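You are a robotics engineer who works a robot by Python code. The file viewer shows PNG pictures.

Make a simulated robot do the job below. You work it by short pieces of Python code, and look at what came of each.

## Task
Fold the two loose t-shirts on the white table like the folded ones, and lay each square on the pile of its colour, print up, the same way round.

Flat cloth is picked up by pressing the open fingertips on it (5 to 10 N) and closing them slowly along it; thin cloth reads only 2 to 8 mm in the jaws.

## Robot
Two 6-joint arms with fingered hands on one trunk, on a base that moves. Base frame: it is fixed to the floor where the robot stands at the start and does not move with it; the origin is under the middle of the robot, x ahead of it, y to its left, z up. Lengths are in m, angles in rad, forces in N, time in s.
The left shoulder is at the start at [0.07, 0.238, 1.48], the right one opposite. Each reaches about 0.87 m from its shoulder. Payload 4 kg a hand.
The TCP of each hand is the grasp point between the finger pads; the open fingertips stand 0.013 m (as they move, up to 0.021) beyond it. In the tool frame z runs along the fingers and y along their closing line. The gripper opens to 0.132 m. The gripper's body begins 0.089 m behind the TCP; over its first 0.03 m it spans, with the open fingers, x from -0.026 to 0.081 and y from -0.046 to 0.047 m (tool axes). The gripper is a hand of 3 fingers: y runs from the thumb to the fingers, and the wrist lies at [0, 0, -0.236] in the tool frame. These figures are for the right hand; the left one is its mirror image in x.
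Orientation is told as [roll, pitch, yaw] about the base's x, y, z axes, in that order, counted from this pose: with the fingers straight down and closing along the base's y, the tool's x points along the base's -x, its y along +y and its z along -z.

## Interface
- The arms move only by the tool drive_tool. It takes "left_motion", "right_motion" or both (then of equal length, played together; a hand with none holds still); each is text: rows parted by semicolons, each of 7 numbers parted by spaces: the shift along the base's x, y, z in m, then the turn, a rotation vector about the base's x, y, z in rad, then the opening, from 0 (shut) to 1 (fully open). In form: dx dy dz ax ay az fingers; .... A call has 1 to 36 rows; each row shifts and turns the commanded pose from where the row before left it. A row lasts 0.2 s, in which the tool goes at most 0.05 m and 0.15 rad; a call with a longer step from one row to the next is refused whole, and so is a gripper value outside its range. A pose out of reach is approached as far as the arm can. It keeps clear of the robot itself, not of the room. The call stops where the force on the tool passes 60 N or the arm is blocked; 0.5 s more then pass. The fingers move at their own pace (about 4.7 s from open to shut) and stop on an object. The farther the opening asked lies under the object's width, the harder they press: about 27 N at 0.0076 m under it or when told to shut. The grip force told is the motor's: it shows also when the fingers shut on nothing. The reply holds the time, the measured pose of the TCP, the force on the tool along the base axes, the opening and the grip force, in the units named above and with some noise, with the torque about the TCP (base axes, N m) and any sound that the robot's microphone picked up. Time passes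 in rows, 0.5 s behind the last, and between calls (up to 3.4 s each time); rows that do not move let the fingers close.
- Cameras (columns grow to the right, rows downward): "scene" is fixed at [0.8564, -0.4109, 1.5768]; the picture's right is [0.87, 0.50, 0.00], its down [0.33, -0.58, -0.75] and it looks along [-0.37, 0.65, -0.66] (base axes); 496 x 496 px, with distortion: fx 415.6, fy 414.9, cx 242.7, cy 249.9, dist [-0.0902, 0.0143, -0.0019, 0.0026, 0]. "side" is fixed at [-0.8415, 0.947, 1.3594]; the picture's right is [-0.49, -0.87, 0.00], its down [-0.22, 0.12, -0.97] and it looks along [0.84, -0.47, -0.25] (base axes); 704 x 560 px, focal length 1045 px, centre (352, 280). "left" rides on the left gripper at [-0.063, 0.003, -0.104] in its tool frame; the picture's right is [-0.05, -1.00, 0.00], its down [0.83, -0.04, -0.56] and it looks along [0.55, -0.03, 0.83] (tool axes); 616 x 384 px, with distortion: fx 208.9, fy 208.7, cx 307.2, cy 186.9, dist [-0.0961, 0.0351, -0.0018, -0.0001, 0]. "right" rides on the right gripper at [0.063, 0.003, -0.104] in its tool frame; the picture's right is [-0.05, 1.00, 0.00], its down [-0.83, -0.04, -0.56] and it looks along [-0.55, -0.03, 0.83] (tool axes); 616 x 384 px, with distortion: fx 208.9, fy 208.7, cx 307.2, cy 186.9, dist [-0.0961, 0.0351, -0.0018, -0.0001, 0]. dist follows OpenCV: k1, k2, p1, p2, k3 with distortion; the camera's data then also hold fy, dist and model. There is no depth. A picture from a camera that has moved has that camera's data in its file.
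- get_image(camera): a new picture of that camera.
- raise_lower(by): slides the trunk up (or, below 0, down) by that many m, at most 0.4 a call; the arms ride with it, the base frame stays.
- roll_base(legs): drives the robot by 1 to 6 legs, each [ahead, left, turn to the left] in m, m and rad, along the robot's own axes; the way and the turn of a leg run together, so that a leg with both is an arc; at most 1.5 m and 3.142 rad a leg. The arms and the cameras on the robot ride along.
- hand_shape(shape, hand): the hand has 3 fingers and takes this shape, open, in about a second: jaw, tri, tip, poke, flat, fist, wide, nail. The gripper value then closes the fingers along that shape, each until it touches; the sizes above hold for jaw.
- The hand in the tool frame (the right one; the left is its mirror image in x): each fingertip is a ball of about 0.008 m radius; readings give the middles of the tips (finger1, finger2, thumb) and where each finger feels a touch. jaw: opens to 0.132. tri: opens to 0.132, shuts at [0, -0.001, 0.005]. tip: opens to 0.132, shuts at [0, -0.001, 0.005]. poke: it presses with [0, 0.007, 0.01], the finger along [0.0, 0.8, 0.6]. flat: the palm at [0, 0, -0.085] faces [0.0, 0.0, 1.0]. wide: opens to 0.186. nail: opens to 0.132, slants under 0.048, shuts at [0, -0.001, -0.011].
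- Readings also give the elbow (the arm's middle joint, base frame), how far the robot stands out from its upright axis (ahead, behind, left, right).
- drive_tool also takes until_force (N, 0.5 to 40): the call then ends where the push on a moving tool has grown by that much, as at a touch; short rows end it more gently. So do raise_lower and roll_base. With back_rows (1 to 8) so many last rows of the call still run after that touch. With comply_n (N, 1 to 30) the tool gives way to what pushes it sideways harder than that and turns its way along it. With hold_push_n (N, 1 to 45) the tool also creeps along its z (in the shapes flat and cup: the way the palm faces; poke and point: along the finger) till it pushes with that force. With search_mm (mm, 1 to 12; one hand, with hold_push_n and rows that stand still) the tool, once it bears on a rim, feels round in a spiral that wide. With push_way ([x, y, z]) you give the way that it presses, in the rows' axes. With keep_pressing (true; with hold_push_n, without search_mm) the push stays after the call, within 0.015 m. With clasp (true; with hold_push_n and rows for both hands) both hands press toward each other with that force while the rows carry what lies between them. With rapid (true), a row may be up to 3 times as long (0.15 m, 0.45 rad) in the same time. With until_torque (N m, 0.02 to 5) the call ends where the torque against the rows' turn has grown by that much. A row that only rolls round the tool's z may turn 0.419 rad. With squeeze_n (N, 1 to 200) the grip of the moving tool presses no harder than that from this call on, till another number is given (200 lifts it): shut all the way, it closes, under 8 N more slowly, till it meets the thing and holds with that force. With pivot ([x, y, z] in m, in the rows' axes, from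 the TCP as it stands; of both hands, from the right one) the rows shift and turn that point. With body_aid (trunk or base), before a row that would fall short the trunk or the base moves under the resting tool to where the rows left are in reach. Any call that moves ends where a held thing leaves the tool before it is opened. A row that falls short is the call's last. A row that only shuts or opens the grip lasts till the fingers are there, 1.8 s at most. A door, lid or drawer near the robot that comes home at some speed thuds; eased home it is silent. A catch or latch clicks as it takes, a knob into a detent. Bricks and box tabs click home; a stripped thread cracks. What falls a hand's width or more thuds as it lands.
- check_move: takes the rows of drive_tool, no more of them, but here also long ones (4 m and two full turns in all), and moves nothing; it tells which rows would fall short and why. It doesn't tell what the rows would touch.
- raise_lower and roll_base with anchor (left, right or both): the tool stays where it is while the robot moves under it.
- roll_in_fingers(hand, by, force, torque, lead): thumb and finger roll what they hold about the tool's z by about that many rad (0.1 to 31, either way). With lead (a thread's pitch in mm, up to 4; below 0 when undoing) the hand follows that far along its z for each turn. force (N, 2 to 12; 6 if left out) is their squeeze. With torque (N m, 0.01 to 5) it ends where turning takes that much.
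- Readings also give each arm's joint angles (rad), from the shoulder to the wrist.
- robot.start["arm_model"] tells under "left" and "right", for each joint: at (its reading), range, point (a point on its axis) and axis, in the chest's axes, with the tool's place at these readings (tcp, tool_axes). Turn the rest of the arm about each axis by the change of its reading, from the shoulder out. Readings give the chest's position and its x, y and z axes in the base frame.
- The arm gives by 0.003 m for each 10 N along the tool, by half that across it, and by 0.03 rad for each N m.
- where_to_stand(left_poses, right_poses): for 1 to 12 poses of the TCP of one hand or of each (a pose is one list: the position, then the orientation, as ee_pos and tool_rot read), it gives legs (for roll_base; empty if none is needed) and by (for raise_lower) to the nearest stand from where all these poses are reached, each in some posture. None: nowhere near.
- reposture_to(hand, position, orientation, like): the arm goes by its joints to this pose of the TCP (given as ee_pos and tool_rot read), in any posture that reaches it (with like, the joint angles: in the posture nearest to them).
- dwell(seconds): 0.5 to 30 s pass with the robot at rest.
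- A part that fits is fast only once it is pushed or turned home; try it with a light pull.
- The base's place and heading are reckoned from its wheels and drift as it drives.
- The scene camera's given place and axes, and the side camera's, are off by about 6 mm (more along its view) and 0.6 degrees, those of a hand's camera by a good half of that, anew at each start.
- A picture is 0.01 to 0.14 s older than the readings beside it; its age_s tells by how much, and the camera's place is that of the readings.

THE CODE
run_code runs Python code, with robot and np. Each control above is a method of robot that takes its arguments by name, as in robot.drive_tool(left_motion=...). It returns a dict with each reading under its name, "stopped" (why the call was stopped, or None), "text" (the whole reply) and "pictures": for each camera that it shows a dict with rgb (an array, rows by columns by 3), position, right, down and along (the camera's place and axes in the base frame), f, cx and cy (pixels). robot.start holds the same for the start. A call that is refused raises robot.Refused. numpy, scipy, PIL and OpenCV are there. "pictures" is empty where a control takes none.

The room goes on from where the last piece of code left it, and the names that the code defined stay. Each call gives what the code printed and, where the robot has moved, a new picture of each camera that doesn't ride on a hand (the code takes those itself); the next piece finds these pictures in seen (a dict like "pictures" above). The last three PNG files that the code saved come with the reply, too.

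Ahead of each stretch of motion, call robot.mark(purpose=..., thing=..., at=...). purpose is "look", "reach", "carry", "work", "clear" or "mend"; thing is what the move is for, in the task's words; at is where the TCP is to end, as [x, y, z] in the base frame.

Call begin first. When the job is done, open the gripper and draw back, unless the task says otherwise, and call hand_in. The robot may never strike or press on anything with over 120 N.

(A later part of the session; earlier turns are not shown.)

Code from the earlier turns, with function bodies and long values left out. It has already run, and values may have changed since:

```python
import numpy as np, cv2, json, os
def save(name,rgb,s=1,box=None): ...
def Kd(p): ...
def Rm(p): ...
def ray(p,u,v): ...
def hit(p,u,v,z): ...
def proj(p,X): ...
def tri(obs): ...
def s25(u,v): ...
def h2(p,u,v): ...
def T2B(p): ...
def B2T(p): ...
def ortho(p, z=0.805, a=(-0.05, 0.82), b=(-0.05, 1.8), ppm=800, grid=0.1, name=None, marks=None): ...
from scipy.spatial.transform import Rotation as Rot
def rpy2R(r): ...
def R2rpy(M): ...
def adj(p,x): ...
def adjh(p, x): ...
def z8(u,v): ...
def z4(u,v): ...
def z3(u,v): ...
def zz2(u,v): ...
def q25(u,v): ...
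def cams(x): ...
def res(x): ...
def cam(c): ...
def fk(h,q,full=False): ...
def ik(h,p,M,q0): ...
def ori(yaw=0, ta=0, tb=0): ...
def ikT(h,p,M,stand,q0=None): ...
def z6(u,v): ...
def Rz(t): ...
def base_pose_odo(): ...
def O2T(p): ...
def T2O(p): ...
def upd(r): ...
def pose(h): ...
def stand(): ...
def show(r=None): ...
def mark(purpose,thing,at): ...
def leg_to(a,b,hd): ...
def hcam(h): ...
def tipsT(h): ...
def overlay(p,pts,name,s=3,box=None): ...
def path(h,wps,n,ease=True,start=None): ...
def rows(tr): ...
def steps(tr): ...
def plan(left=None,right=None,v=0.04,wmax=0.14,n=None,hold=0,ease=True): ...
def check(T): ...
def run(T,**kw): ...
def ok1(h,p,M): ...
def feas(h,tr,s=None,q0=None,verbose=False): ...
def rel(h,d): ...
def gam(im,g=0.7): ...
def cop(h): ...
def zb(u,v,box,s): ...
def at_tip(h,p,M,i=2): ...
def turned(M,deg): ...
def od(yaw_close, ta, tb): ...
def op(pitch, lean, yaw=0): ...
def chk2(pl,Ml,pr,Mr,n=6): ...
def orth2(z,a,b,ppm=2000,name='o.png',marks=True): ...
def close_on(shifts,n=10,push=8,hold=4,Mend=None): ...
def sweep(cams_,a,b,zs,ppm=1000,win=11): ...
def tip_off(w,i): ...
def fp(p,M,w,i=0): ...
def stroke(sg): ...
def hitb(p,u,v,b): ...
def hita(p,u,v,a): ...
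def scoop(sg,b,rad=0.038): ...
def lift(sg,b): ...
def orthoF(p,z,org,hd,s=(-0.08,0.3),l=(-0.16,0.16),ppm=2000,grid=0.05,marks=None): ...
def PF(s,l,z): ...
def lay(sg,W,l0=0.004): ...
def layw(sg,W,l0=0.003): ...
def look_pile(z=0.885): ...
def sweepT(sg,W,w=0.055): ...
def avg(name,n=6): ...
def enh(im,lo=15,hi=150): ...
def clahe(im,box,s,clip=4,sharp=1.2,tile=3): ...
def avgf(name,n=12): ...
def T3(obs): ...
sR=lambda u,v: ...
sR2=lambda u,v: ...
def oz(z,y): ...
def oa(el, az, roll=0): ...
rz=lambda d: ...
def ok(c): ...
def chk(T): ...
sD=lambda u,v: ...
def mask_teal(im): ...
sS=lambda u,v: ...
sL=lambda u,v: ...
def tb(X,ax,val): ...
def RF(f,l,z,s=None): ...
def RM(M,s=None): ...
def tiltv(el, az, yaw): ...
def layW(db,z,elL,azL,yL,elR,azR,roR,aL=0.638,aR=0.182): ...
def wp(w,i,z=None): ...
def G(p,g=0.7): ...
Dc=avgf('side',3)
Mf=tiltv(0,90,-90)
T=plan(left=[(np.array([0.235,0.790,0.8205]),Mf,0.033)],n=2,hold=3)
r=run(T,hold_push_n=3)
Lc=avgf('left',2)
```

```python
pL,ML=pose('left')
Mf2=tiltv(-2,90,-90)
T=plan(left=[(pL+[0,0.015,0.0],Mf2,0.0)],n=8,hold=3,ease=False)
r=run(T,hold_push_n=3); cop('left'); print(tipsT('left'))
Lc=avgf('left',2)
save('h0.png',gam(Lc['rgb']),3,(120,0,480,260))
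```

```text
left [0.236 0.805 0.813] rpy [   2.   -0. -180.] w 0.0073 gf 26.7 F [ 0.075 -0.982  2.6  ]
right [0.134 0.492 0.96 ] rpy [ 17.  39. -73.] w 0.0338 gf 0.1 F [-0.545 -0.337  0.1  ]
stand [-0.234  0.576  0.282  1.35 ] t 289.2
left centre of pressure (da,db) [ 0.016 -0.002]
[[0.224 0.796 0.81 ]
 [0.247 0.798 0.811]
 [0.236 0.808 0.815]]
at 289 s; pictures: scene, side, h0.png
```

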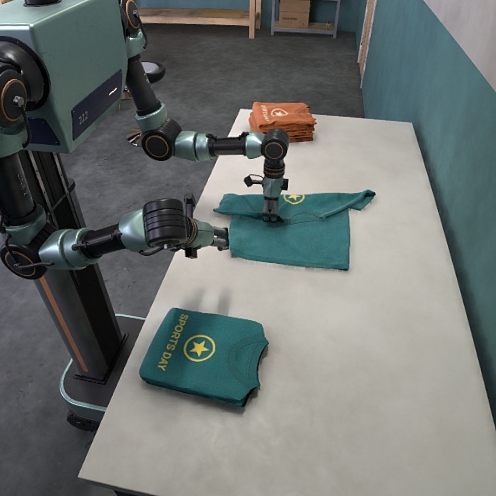

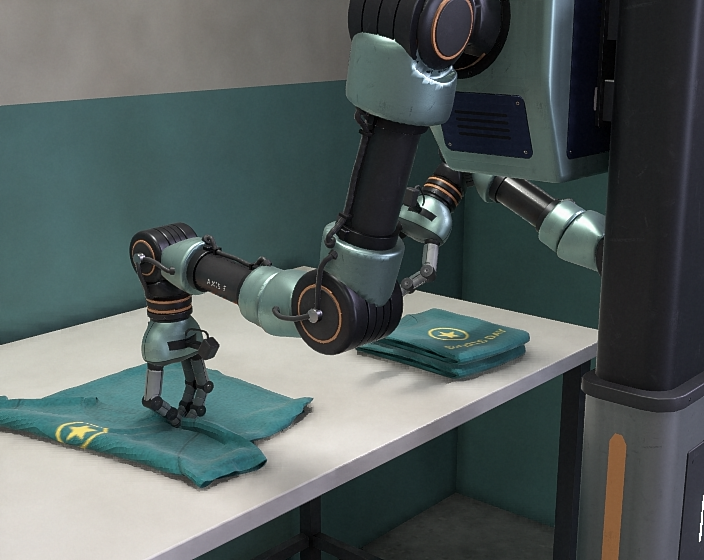

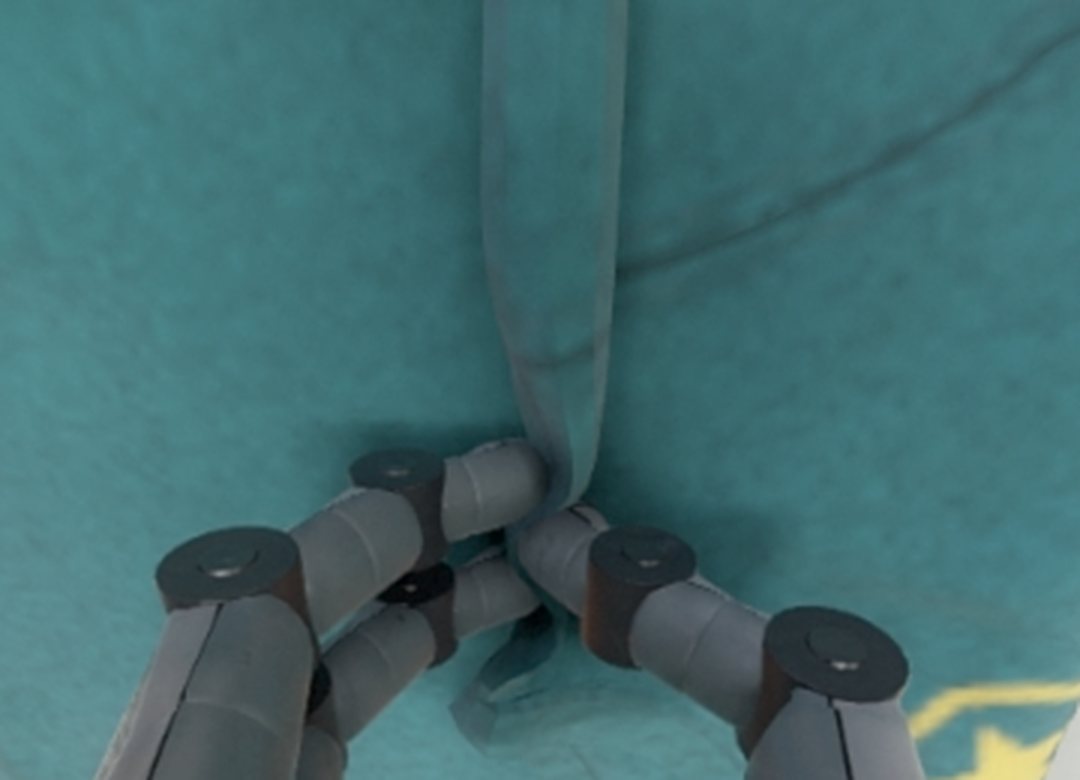

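```python
mark('work','teal t-shirt: turn the collar flap over',(0.192,1.07,0.83))
T=plan(left=[(np.array([0.234,0.812,0.845]),Mf2,0),(np.array([0.228,0.845,0.89]),tiltv(0,90,-86),0)],n=5)
r=run(T)
Lc=hcam('left'); Rc=hcam('right'); Dc=cam('side'); Sc=cam('scene')
save('s0.png',gam(Sc['rgb']),5,(190,150,410,300))
save('s1.png',gam(Dc['rgb']),3,(0,300,360,520))
```

```text
left [0.227 0.846 0.888] rpy [   0.    0. -176.] w 0.0057 gf 27.5 F [-0.188  0.067 -0.3  ]
right [0.133 0.492 0.96 ] rpy [ 17.  39. -73.] w 0.0338 gf 0.1 F [-0.672 -0.398  0.1  ]
stand [-0.234  0.576  0.282  1.35 ] t 290.7
at 291 s; pictures: scene, side, s0.png, s1.png
```

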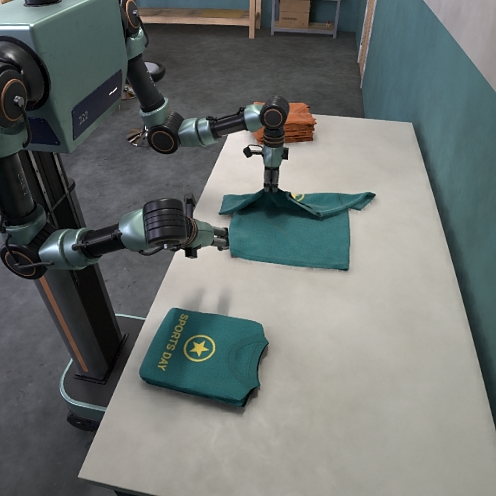

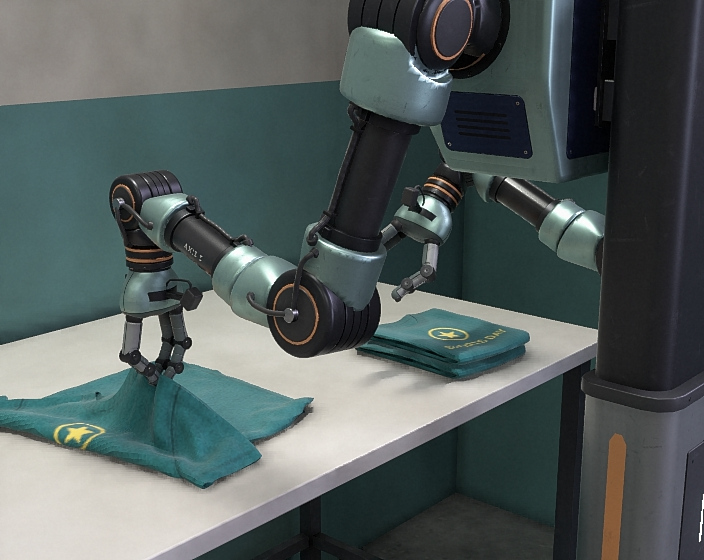

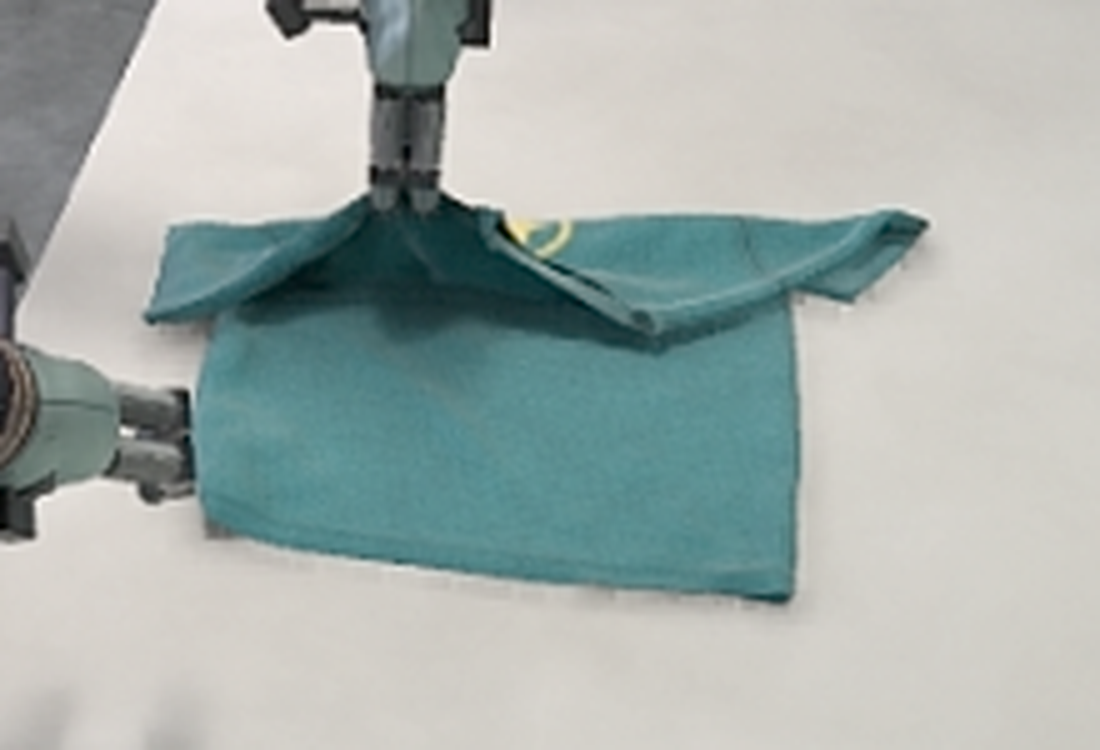

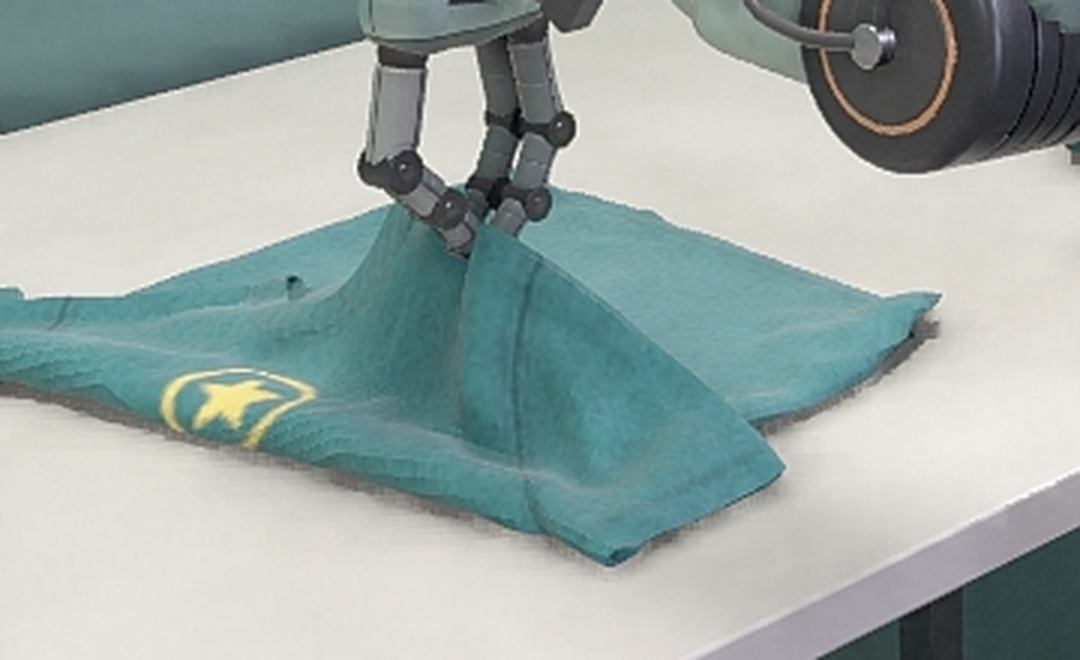

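```python
M3=tiltv(0,90,-82)
T=plan(left=[(np.array([0.218,0.915,0.935]),M3,0),(np.array([0.205,1.0,0.925]),M3,0),(np.array([0.196,1.055,0.875]),M3,0),(np.array([0.193,1.074,0.835]),M3,0)],v=0.035)
if chk(T):
    r=run(T)
Lc=hcam('left'); Rc=hcam('right'); Dc=cam('side'); Sc=cam('scene')
save('s0.png',gam(Sc['rgb']),5,(190,130,410,290))
save('h0.png',gam(Lc['rgb']),1.7)
ortho(G(Sc),z=0.808,a=(-0.02,0.62),b=(0.55,1.2),ppm=1500,grid=0.05,name='o.png')
```

```text
11 rows: every row is in reach
left fingertips at the last pose, as now bent (base frame): [[0.284, 0.729, 0.832], [0.305, 0.741, 0.833], [0.289, 0.745, 0.836]]
left [0.193 1.074 0.836] rpy [  -0.    0. -172.] w 0.0056 gf 26.8 F [-0.383 -0.182 -0.2  ]
right [0.133 0.493 0.96 ] rpy [ 17.  39. -73.] w 0.0338 gf 0.0 F [-0.538 -0.021  0.2  ]
stand [-0.234  0.576  0.282  1.35 ] t 294.2
at 294 s; pictures: scene, side, s0.png, h0.png, o.png
```

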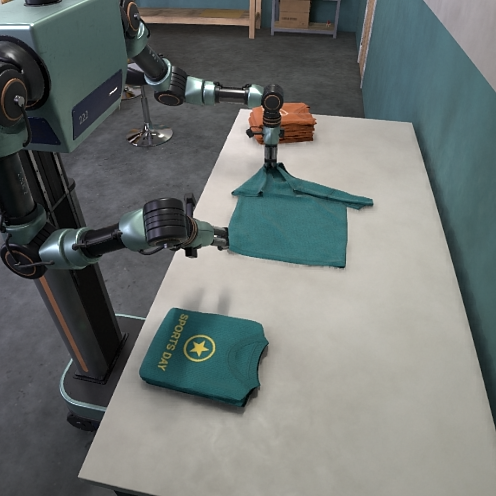

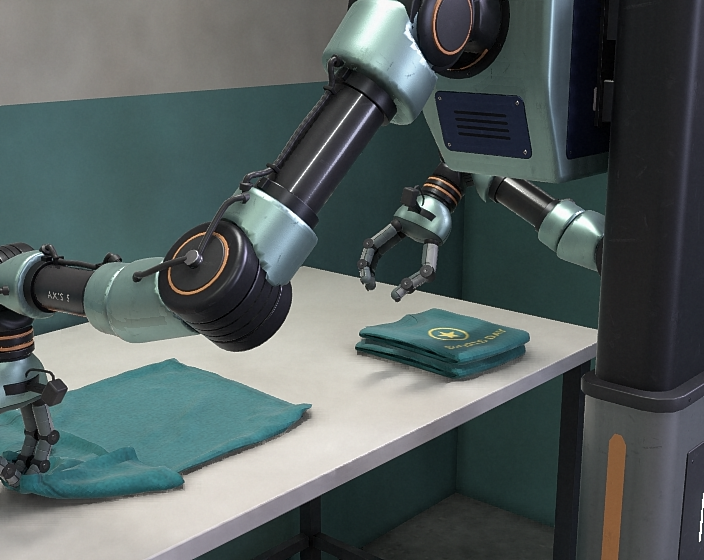

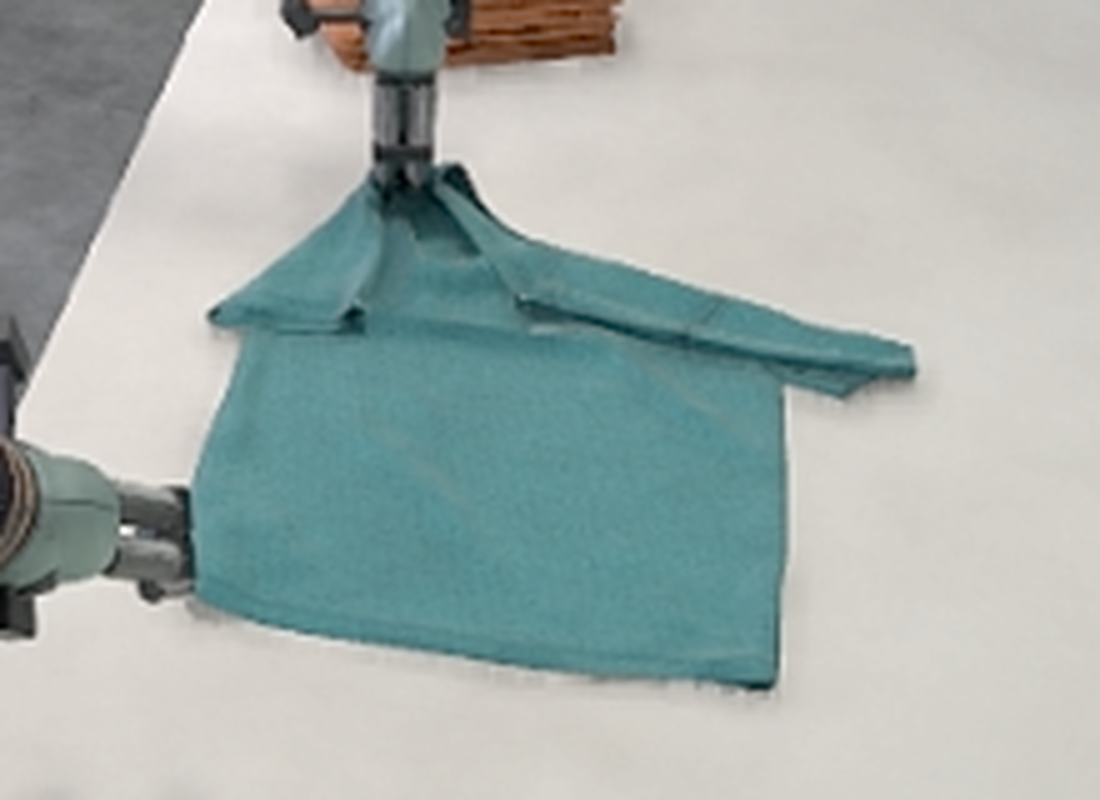

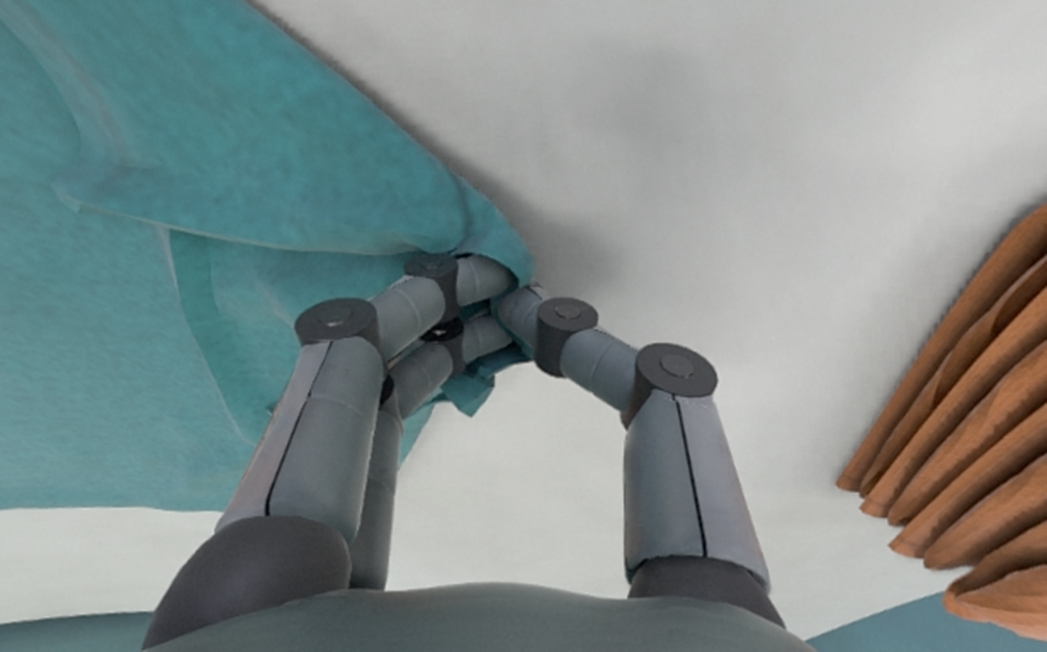

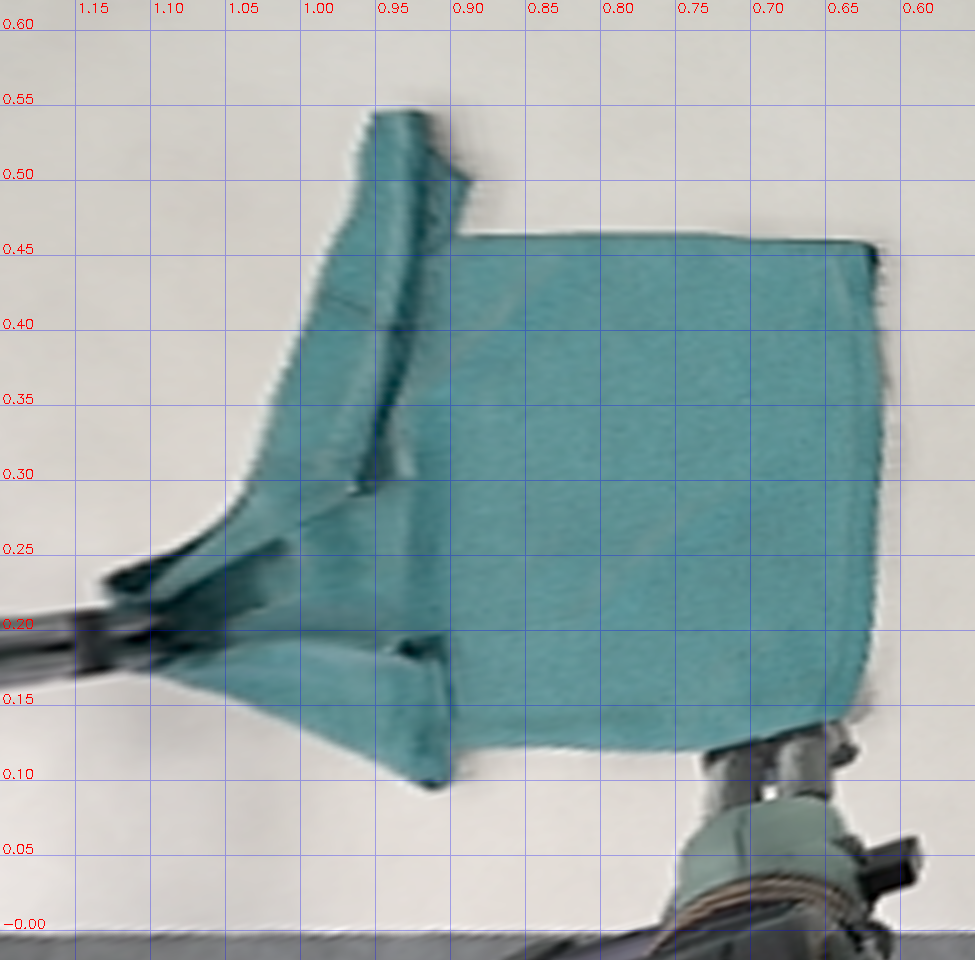

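```python
pL,ML=pose('left')
T=plan(left=[(pL+[0,0.006,-0.008],ML,0.022,1.0),(pL+[0,0.012,0.02],ML,0.034,0.6),(np.array([0.27,0.93,0.95]),tiltv(0,90,-85),0.034,1.3)],
       right=[(np.array([0.13,0.42,0.95]),op(6,18),0.034)],n=13)
if chk(T):
    mark('clear','teal t-shirt',(0.27,0.93,0.95))
    r=run(T)
Lc=avgf('left',3); Dc=cam('side'); Sc=avgf('scene',3)
save('s0.png',gam(Sc['rgb']),5,(190,130,410,290))
save('h0.png',gam(Lc['rgb']),1.7)
ortho(G(Sc),z=0.808,a=(-0.02,0.62),b=(0.55,1.2),ppm=1500,grid=0.05,name='o.png')
```

```text
13 rows: every row is in reach
left fingertips at the last pose, as now bent (base frame): [[0.404, 0.62, 0.946], [0.425, 0.631, 0.946], [0.41, 0.635, 0.949]]
right fingertips at the last pose, as now bent (base frame): [[0.47, 0.125, 0.952], [0.478, 0.104, 0.944], [0.426, 0.097, 0.943]]
left [0.27  0.929 0.949] rpy [  -0.    0. -175.] w 0.0338 gf 0.1 F [ 0.   0.  -0.1]
right [0.13  0.419 0.948] rpy [  6.  18. -88.] w 0.0338 gf 0.0 F [-0.733 -0.27  -0.1  ]
stand [-0.234  0.576  0.282  1.35 ] t 297.9
at 298 s; pictures: scene, side, s0.png, h0.png, o.png
```

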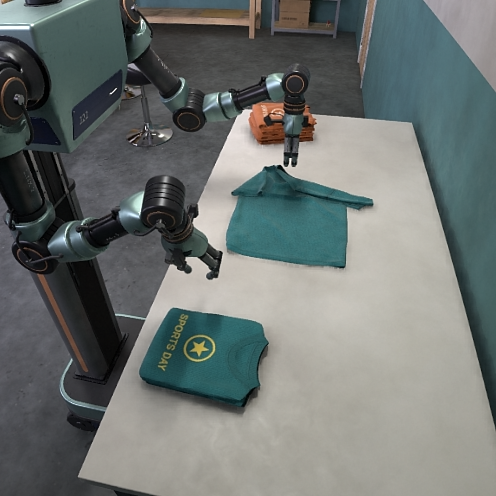

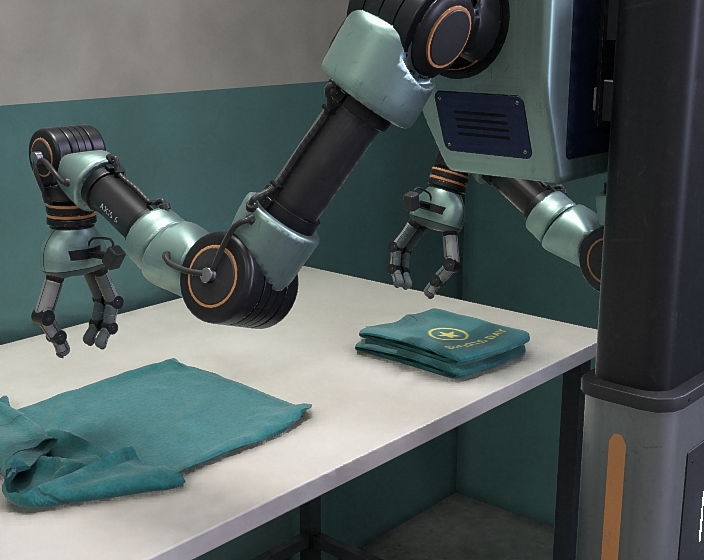

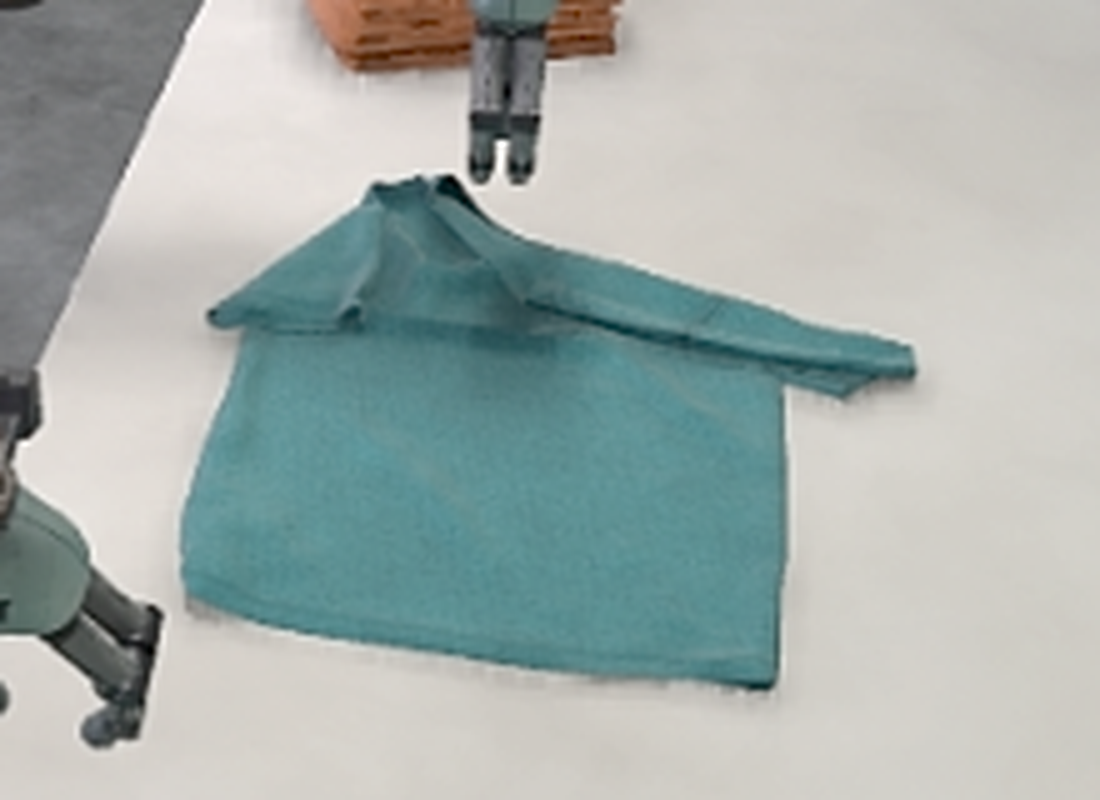

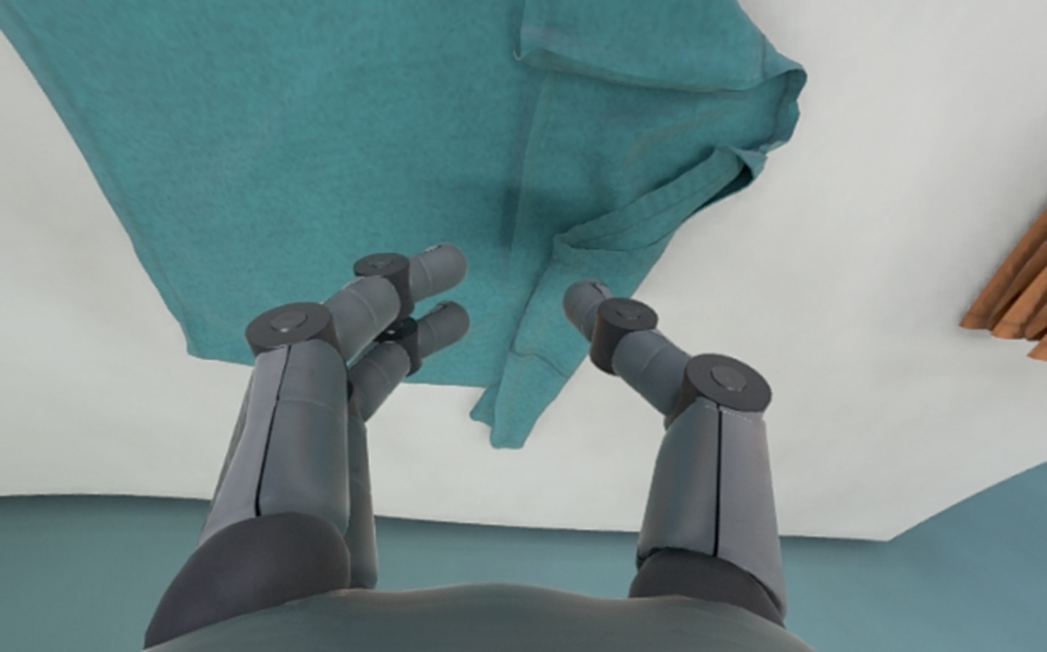

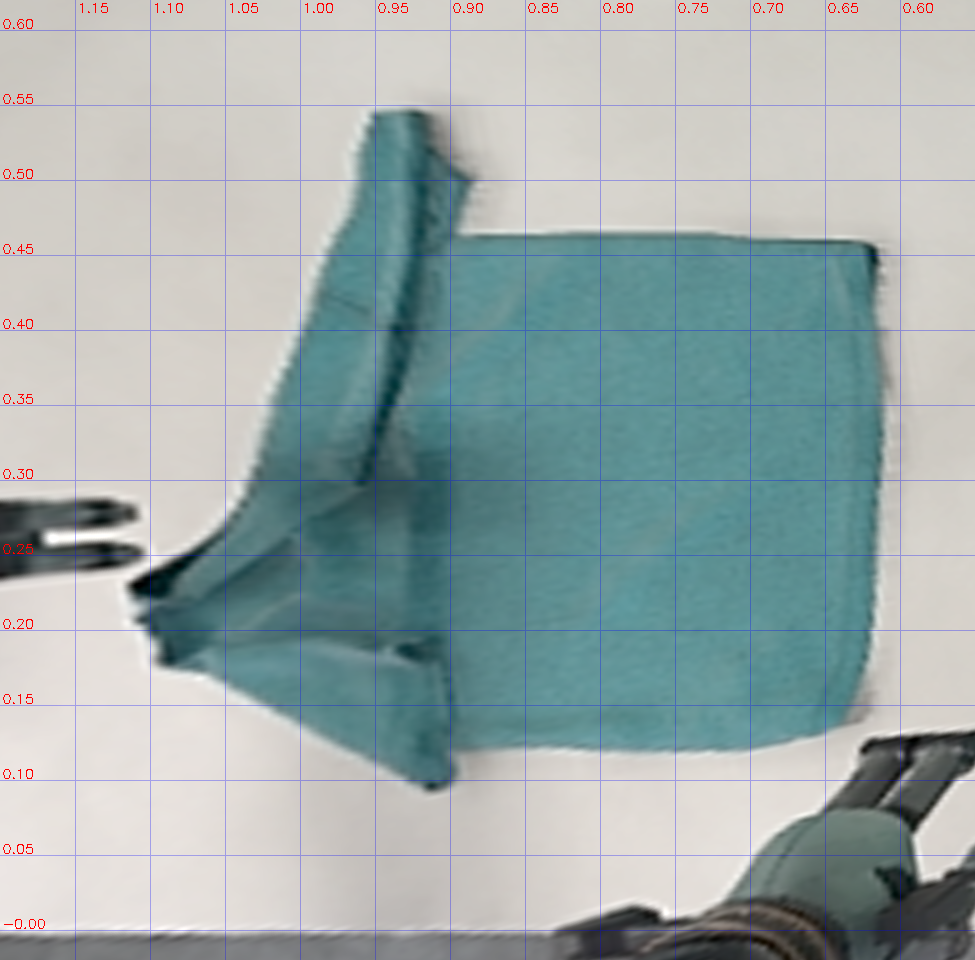

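```python
L0=Lc
Mf=tiltv(7,0,-100)
T=plan(left=[(np.array([0.372,0.945,0.875]),Mf,0.032)],n=6)
if chk(T):
    mark('reach','teal t-shirt: far shoulder',(0.375,0.945,0.82))
    r=run(T)
Lc=avgf('left',4)
save('h0.png',gam(Lc['rgb']),3,(120,0,480,290))
ortho(G(Lc),z=0.815,a=(0.26,0.50),b=(0.85,1.09),ppm=3600,grid=0.02,name='o2.png')
ortho(G(L0),z=0.815,a=(0.14,0.58),b=(0.85,1.13),ppm=2400,grid=0.02,name='o3.png')
print(tipsT('left'))
```

```text
6 rows: every row is in reach
left fingertips at the last pose, as now bent (base frame): [[0.495, 0.655, 0.869], [0.518, 0.659, 0.871], [0.498, 0.707, 0.872]]
left [0.372 0.945 0.875] rpy [ -1.   7. 170.] w 0.0325 gf 0.0 F [-0.35  -0.088  0.   ]
right [0.13  0.419 0.949] rpy [  6.  18. -88.] w 0.0338 gf 0.0 F [-0.639 -0.303  0.1  ]
stand [-0.234  0.576  0.282  1.35 ] t 299.7
[[0.357 0.923 0.869]
 [0.38  0.918 0.871]
 [0.377 0.969 0.871]]
at 300 s; pictures: scene, side, h0.png, o2.png, o3.png
```

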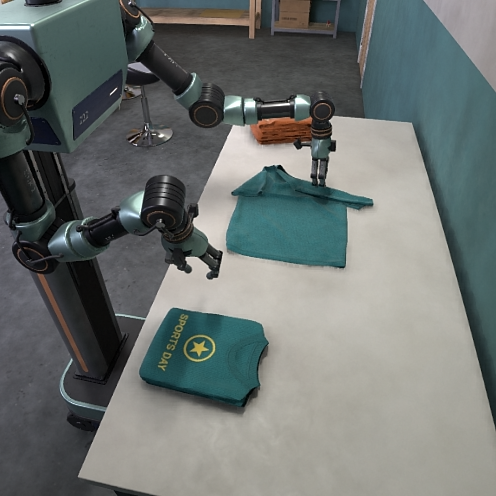

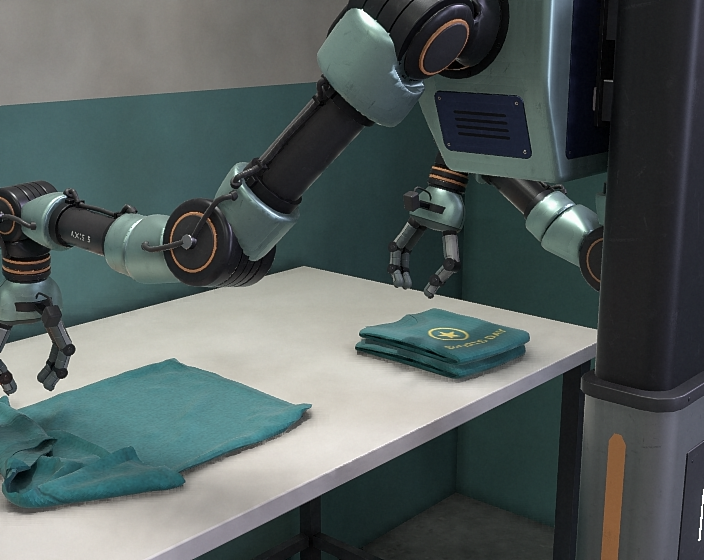

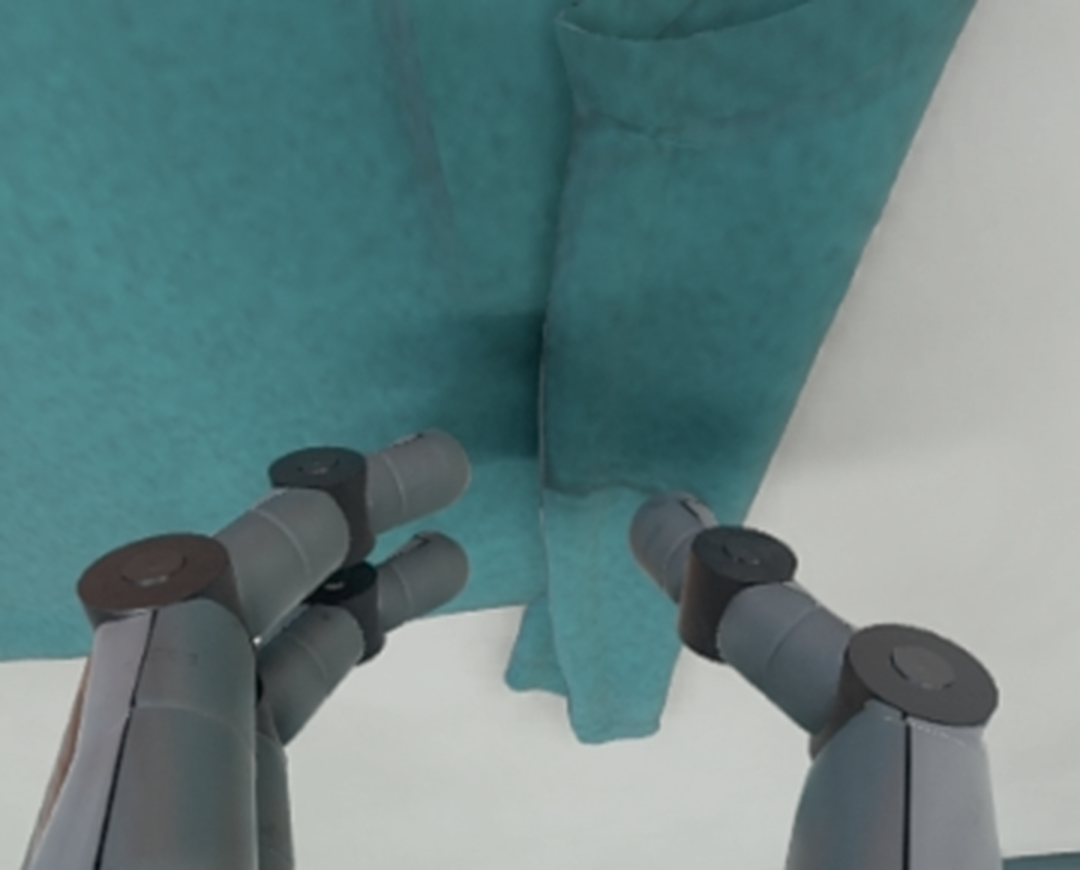

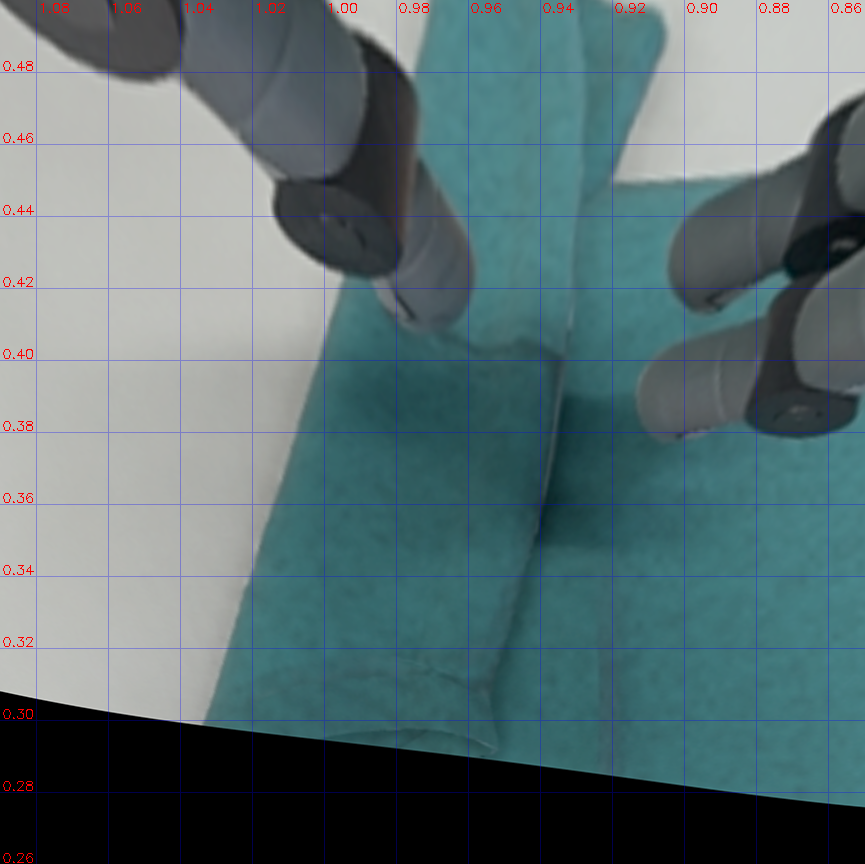

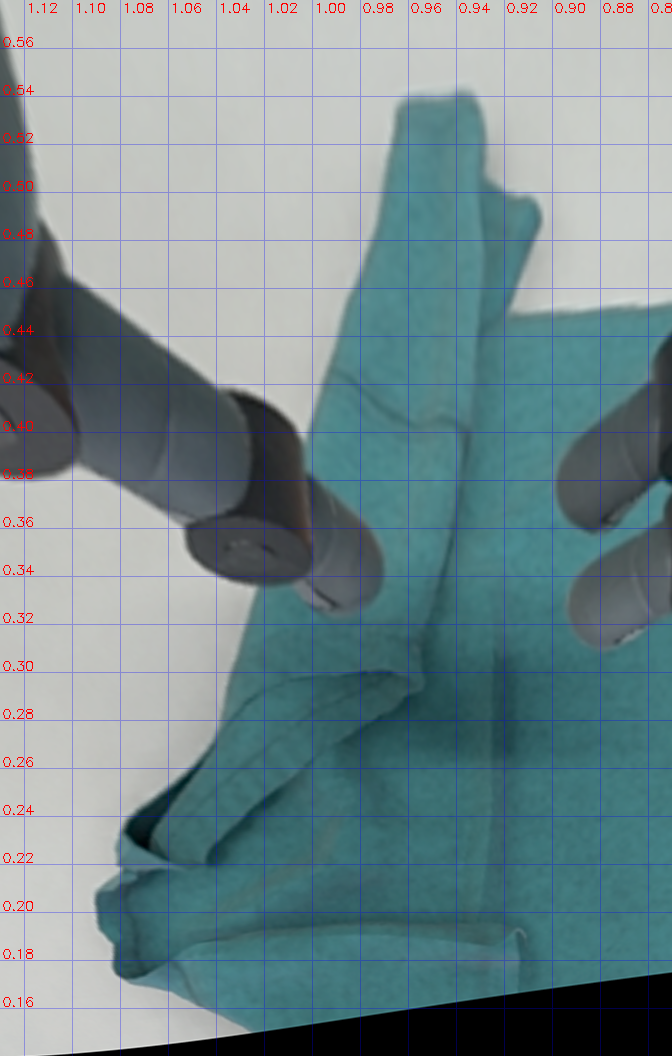

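```python
Mf=tiltv(7,0,-98); Mf=Rot.from_rotvec(np.radians(-1.0)*np.array([1,0,0])).as_matrix()@Mf
T=plan(left=[(np.array([0.386,0.944,0.85]),Mf,0.032),(np.array([0.387,0.945,0.824]),Mf,0.032)],n=5)
if chk(T):
    r=run(T)
    T=plan(left=[(np.array([0.387,0.945,0.822]),Mf,0.032)],n=1,hold=4)
    r=run(T,hold_push_n=3); cop('left'); print(tipsT('left'))
Lc=avgf('left',2)
save('h0.png',gam(Lc['rgb']),3,(120,0,480,290))
```

```text
5 rows: every row is in reach
left fingertips at the last pose, as now bent (base frame): [[0.51, 0.661, 0.818], [0.533, 0.665, 0.821], [0.511, 0.711, 0.821]]
left [0.386 0.945 0.824] rpy [ -0.   7. 172.] w 0.0325 gf 0.0 F [-0.195 -0.249 -0.3  ]
right [0.13  0.419 0.949] rpy [  6.  18. -88.] w 0.0338 gf 0.0 F [-0.578 -0.431  0.1  ]
stand [-0.234  0.576  0.282  1.35 ] t 301.5
left [0.388 0.946 0.817] rpy [ -0.   7. 172.] w 0.0324 gf 0.1 F [-0.921 -0.203  2.6  ]
right [0.129 0.419 0.949] rpy [  6.  18. -88.] w 0.0338 gf 0.1 F [-0.545 -0.337  0.   ]
stand [-0.234  0.576  0.282  1.35 ] t 302.9
left centre of pressure (da,db) [ 0.002 -0.005]
[[0.373 0.923 0.812]
 [0.397 0.92  0.814]
 [0.391 0.97  0.813]]
at 303 s; pictures: scene, side, h0.png
```

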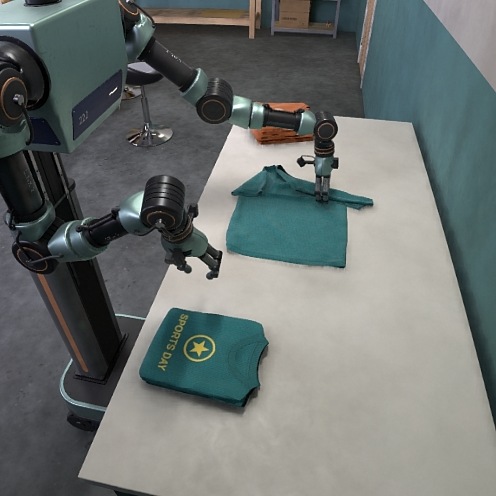

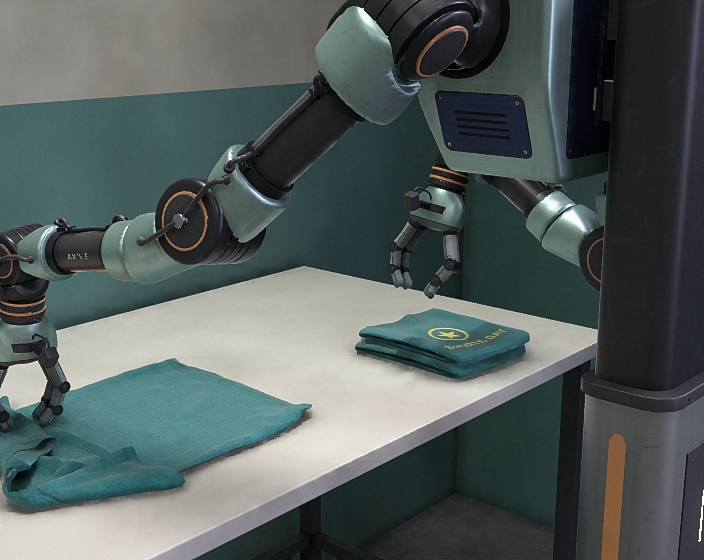

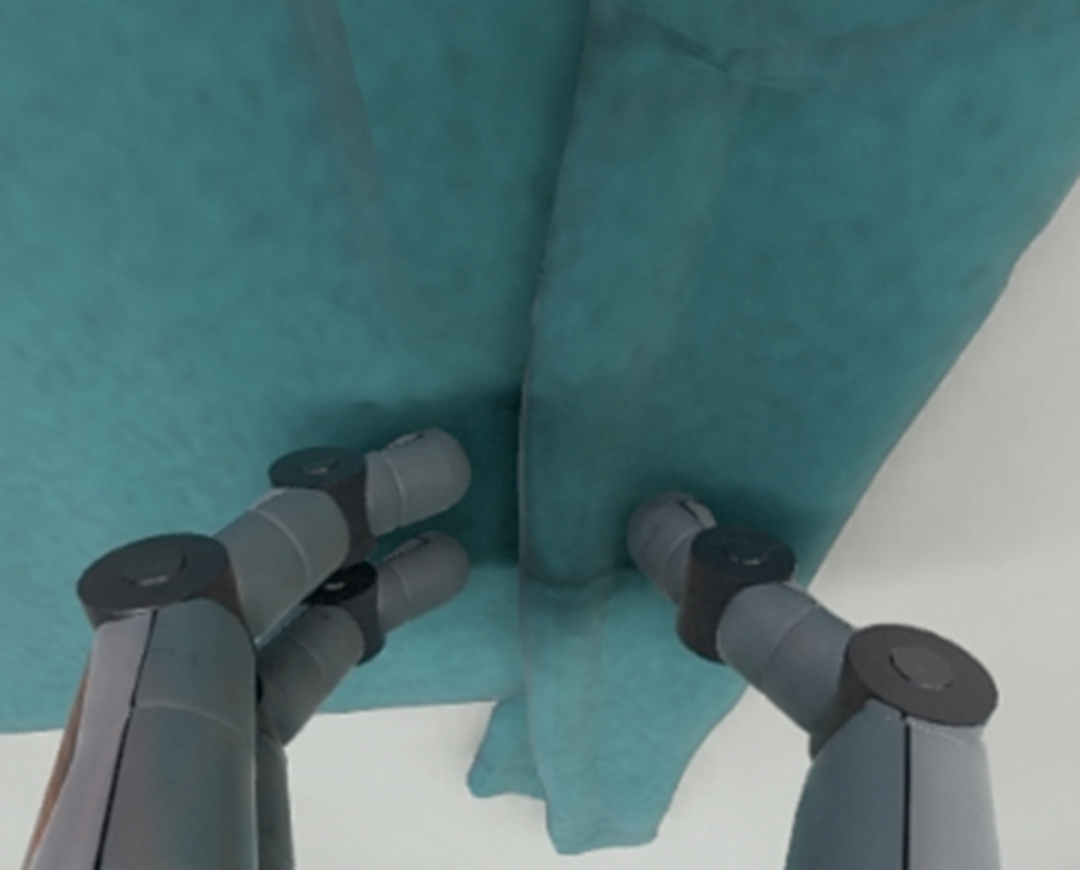

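```python
pL,ML=pose('left')
Mf2=Rot.from_rotvec(np.radians(-3.5)*np.array([1,0,0])).as_matrix()@Mf
T=plan(left=[(pL+[0,0.001,0.0012],Mf2,0.030,0.25),(pL+[0.002,0.014,0.0],Mf2,0.0,1.0)],n=10,hold=3,ease=False)
r=run(T,hold_push_n=3); cop('left')
Lc=hcam('left'); save('h0.png',gam(Lc['rgb']),3,(120,0,480,290))
w=r['left_gripper_width']; print(w)
if w>0.004:
    pL,ML=pose('left')
    T=plan(left=[(pL+[0.003,0.008,0.025],ML,0),(np.array([0.402,0.995,0.858]),tiltv(16,20,-100),0)],n=4)
    if chk(T):
        mark('work','teal t-shirt: turn the far shoulder out',(0.428,1.062,0.828))
        r=run(T)
        Sc=cam('scene'); save('s0.png',gam(Sc['rgb']),5,(190,130,410,290))
```

```text
left [0.391 0.959 0.815] rpy [  4.   8. 173.] w 0.0075 gf 27.2 F [-0.457 -0.687  2.4  ]
right [0.13  0.419 0.949] rpy [  6.  18. -88.] w 0.0338 gf 0.1 F [-0.612 -0.525  0.   ]
stand [-0.234  0.576  0.282  1.35 ] t 305.8
left centre of pressure (da,db) [0.009 0.001]
0.0075
4 rows: every row is in reach
left fingertips at the last pose, as now bent (base frame): [[0.504, 0.729, 0.849], [0.527, 0.734, 0.855], [0.513, 0.742, 0.857]]
left [0.401 0.996 0.856] rpy [ -8.  14. 169.] w 0.0069 gf 27.2 F [-0.128 -0.061 -0.1  ]
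right [0.13  0.419 0.949] rpy [  6.  18. -88.] w 0.0338 gf 0.2 F [-0.706 -0.492  0.1  ]
stand [-0.234  0.576  0.282  1.35 ] t 307.1
at 307 s; pictures: scene, side, h0.png, s0.png
```

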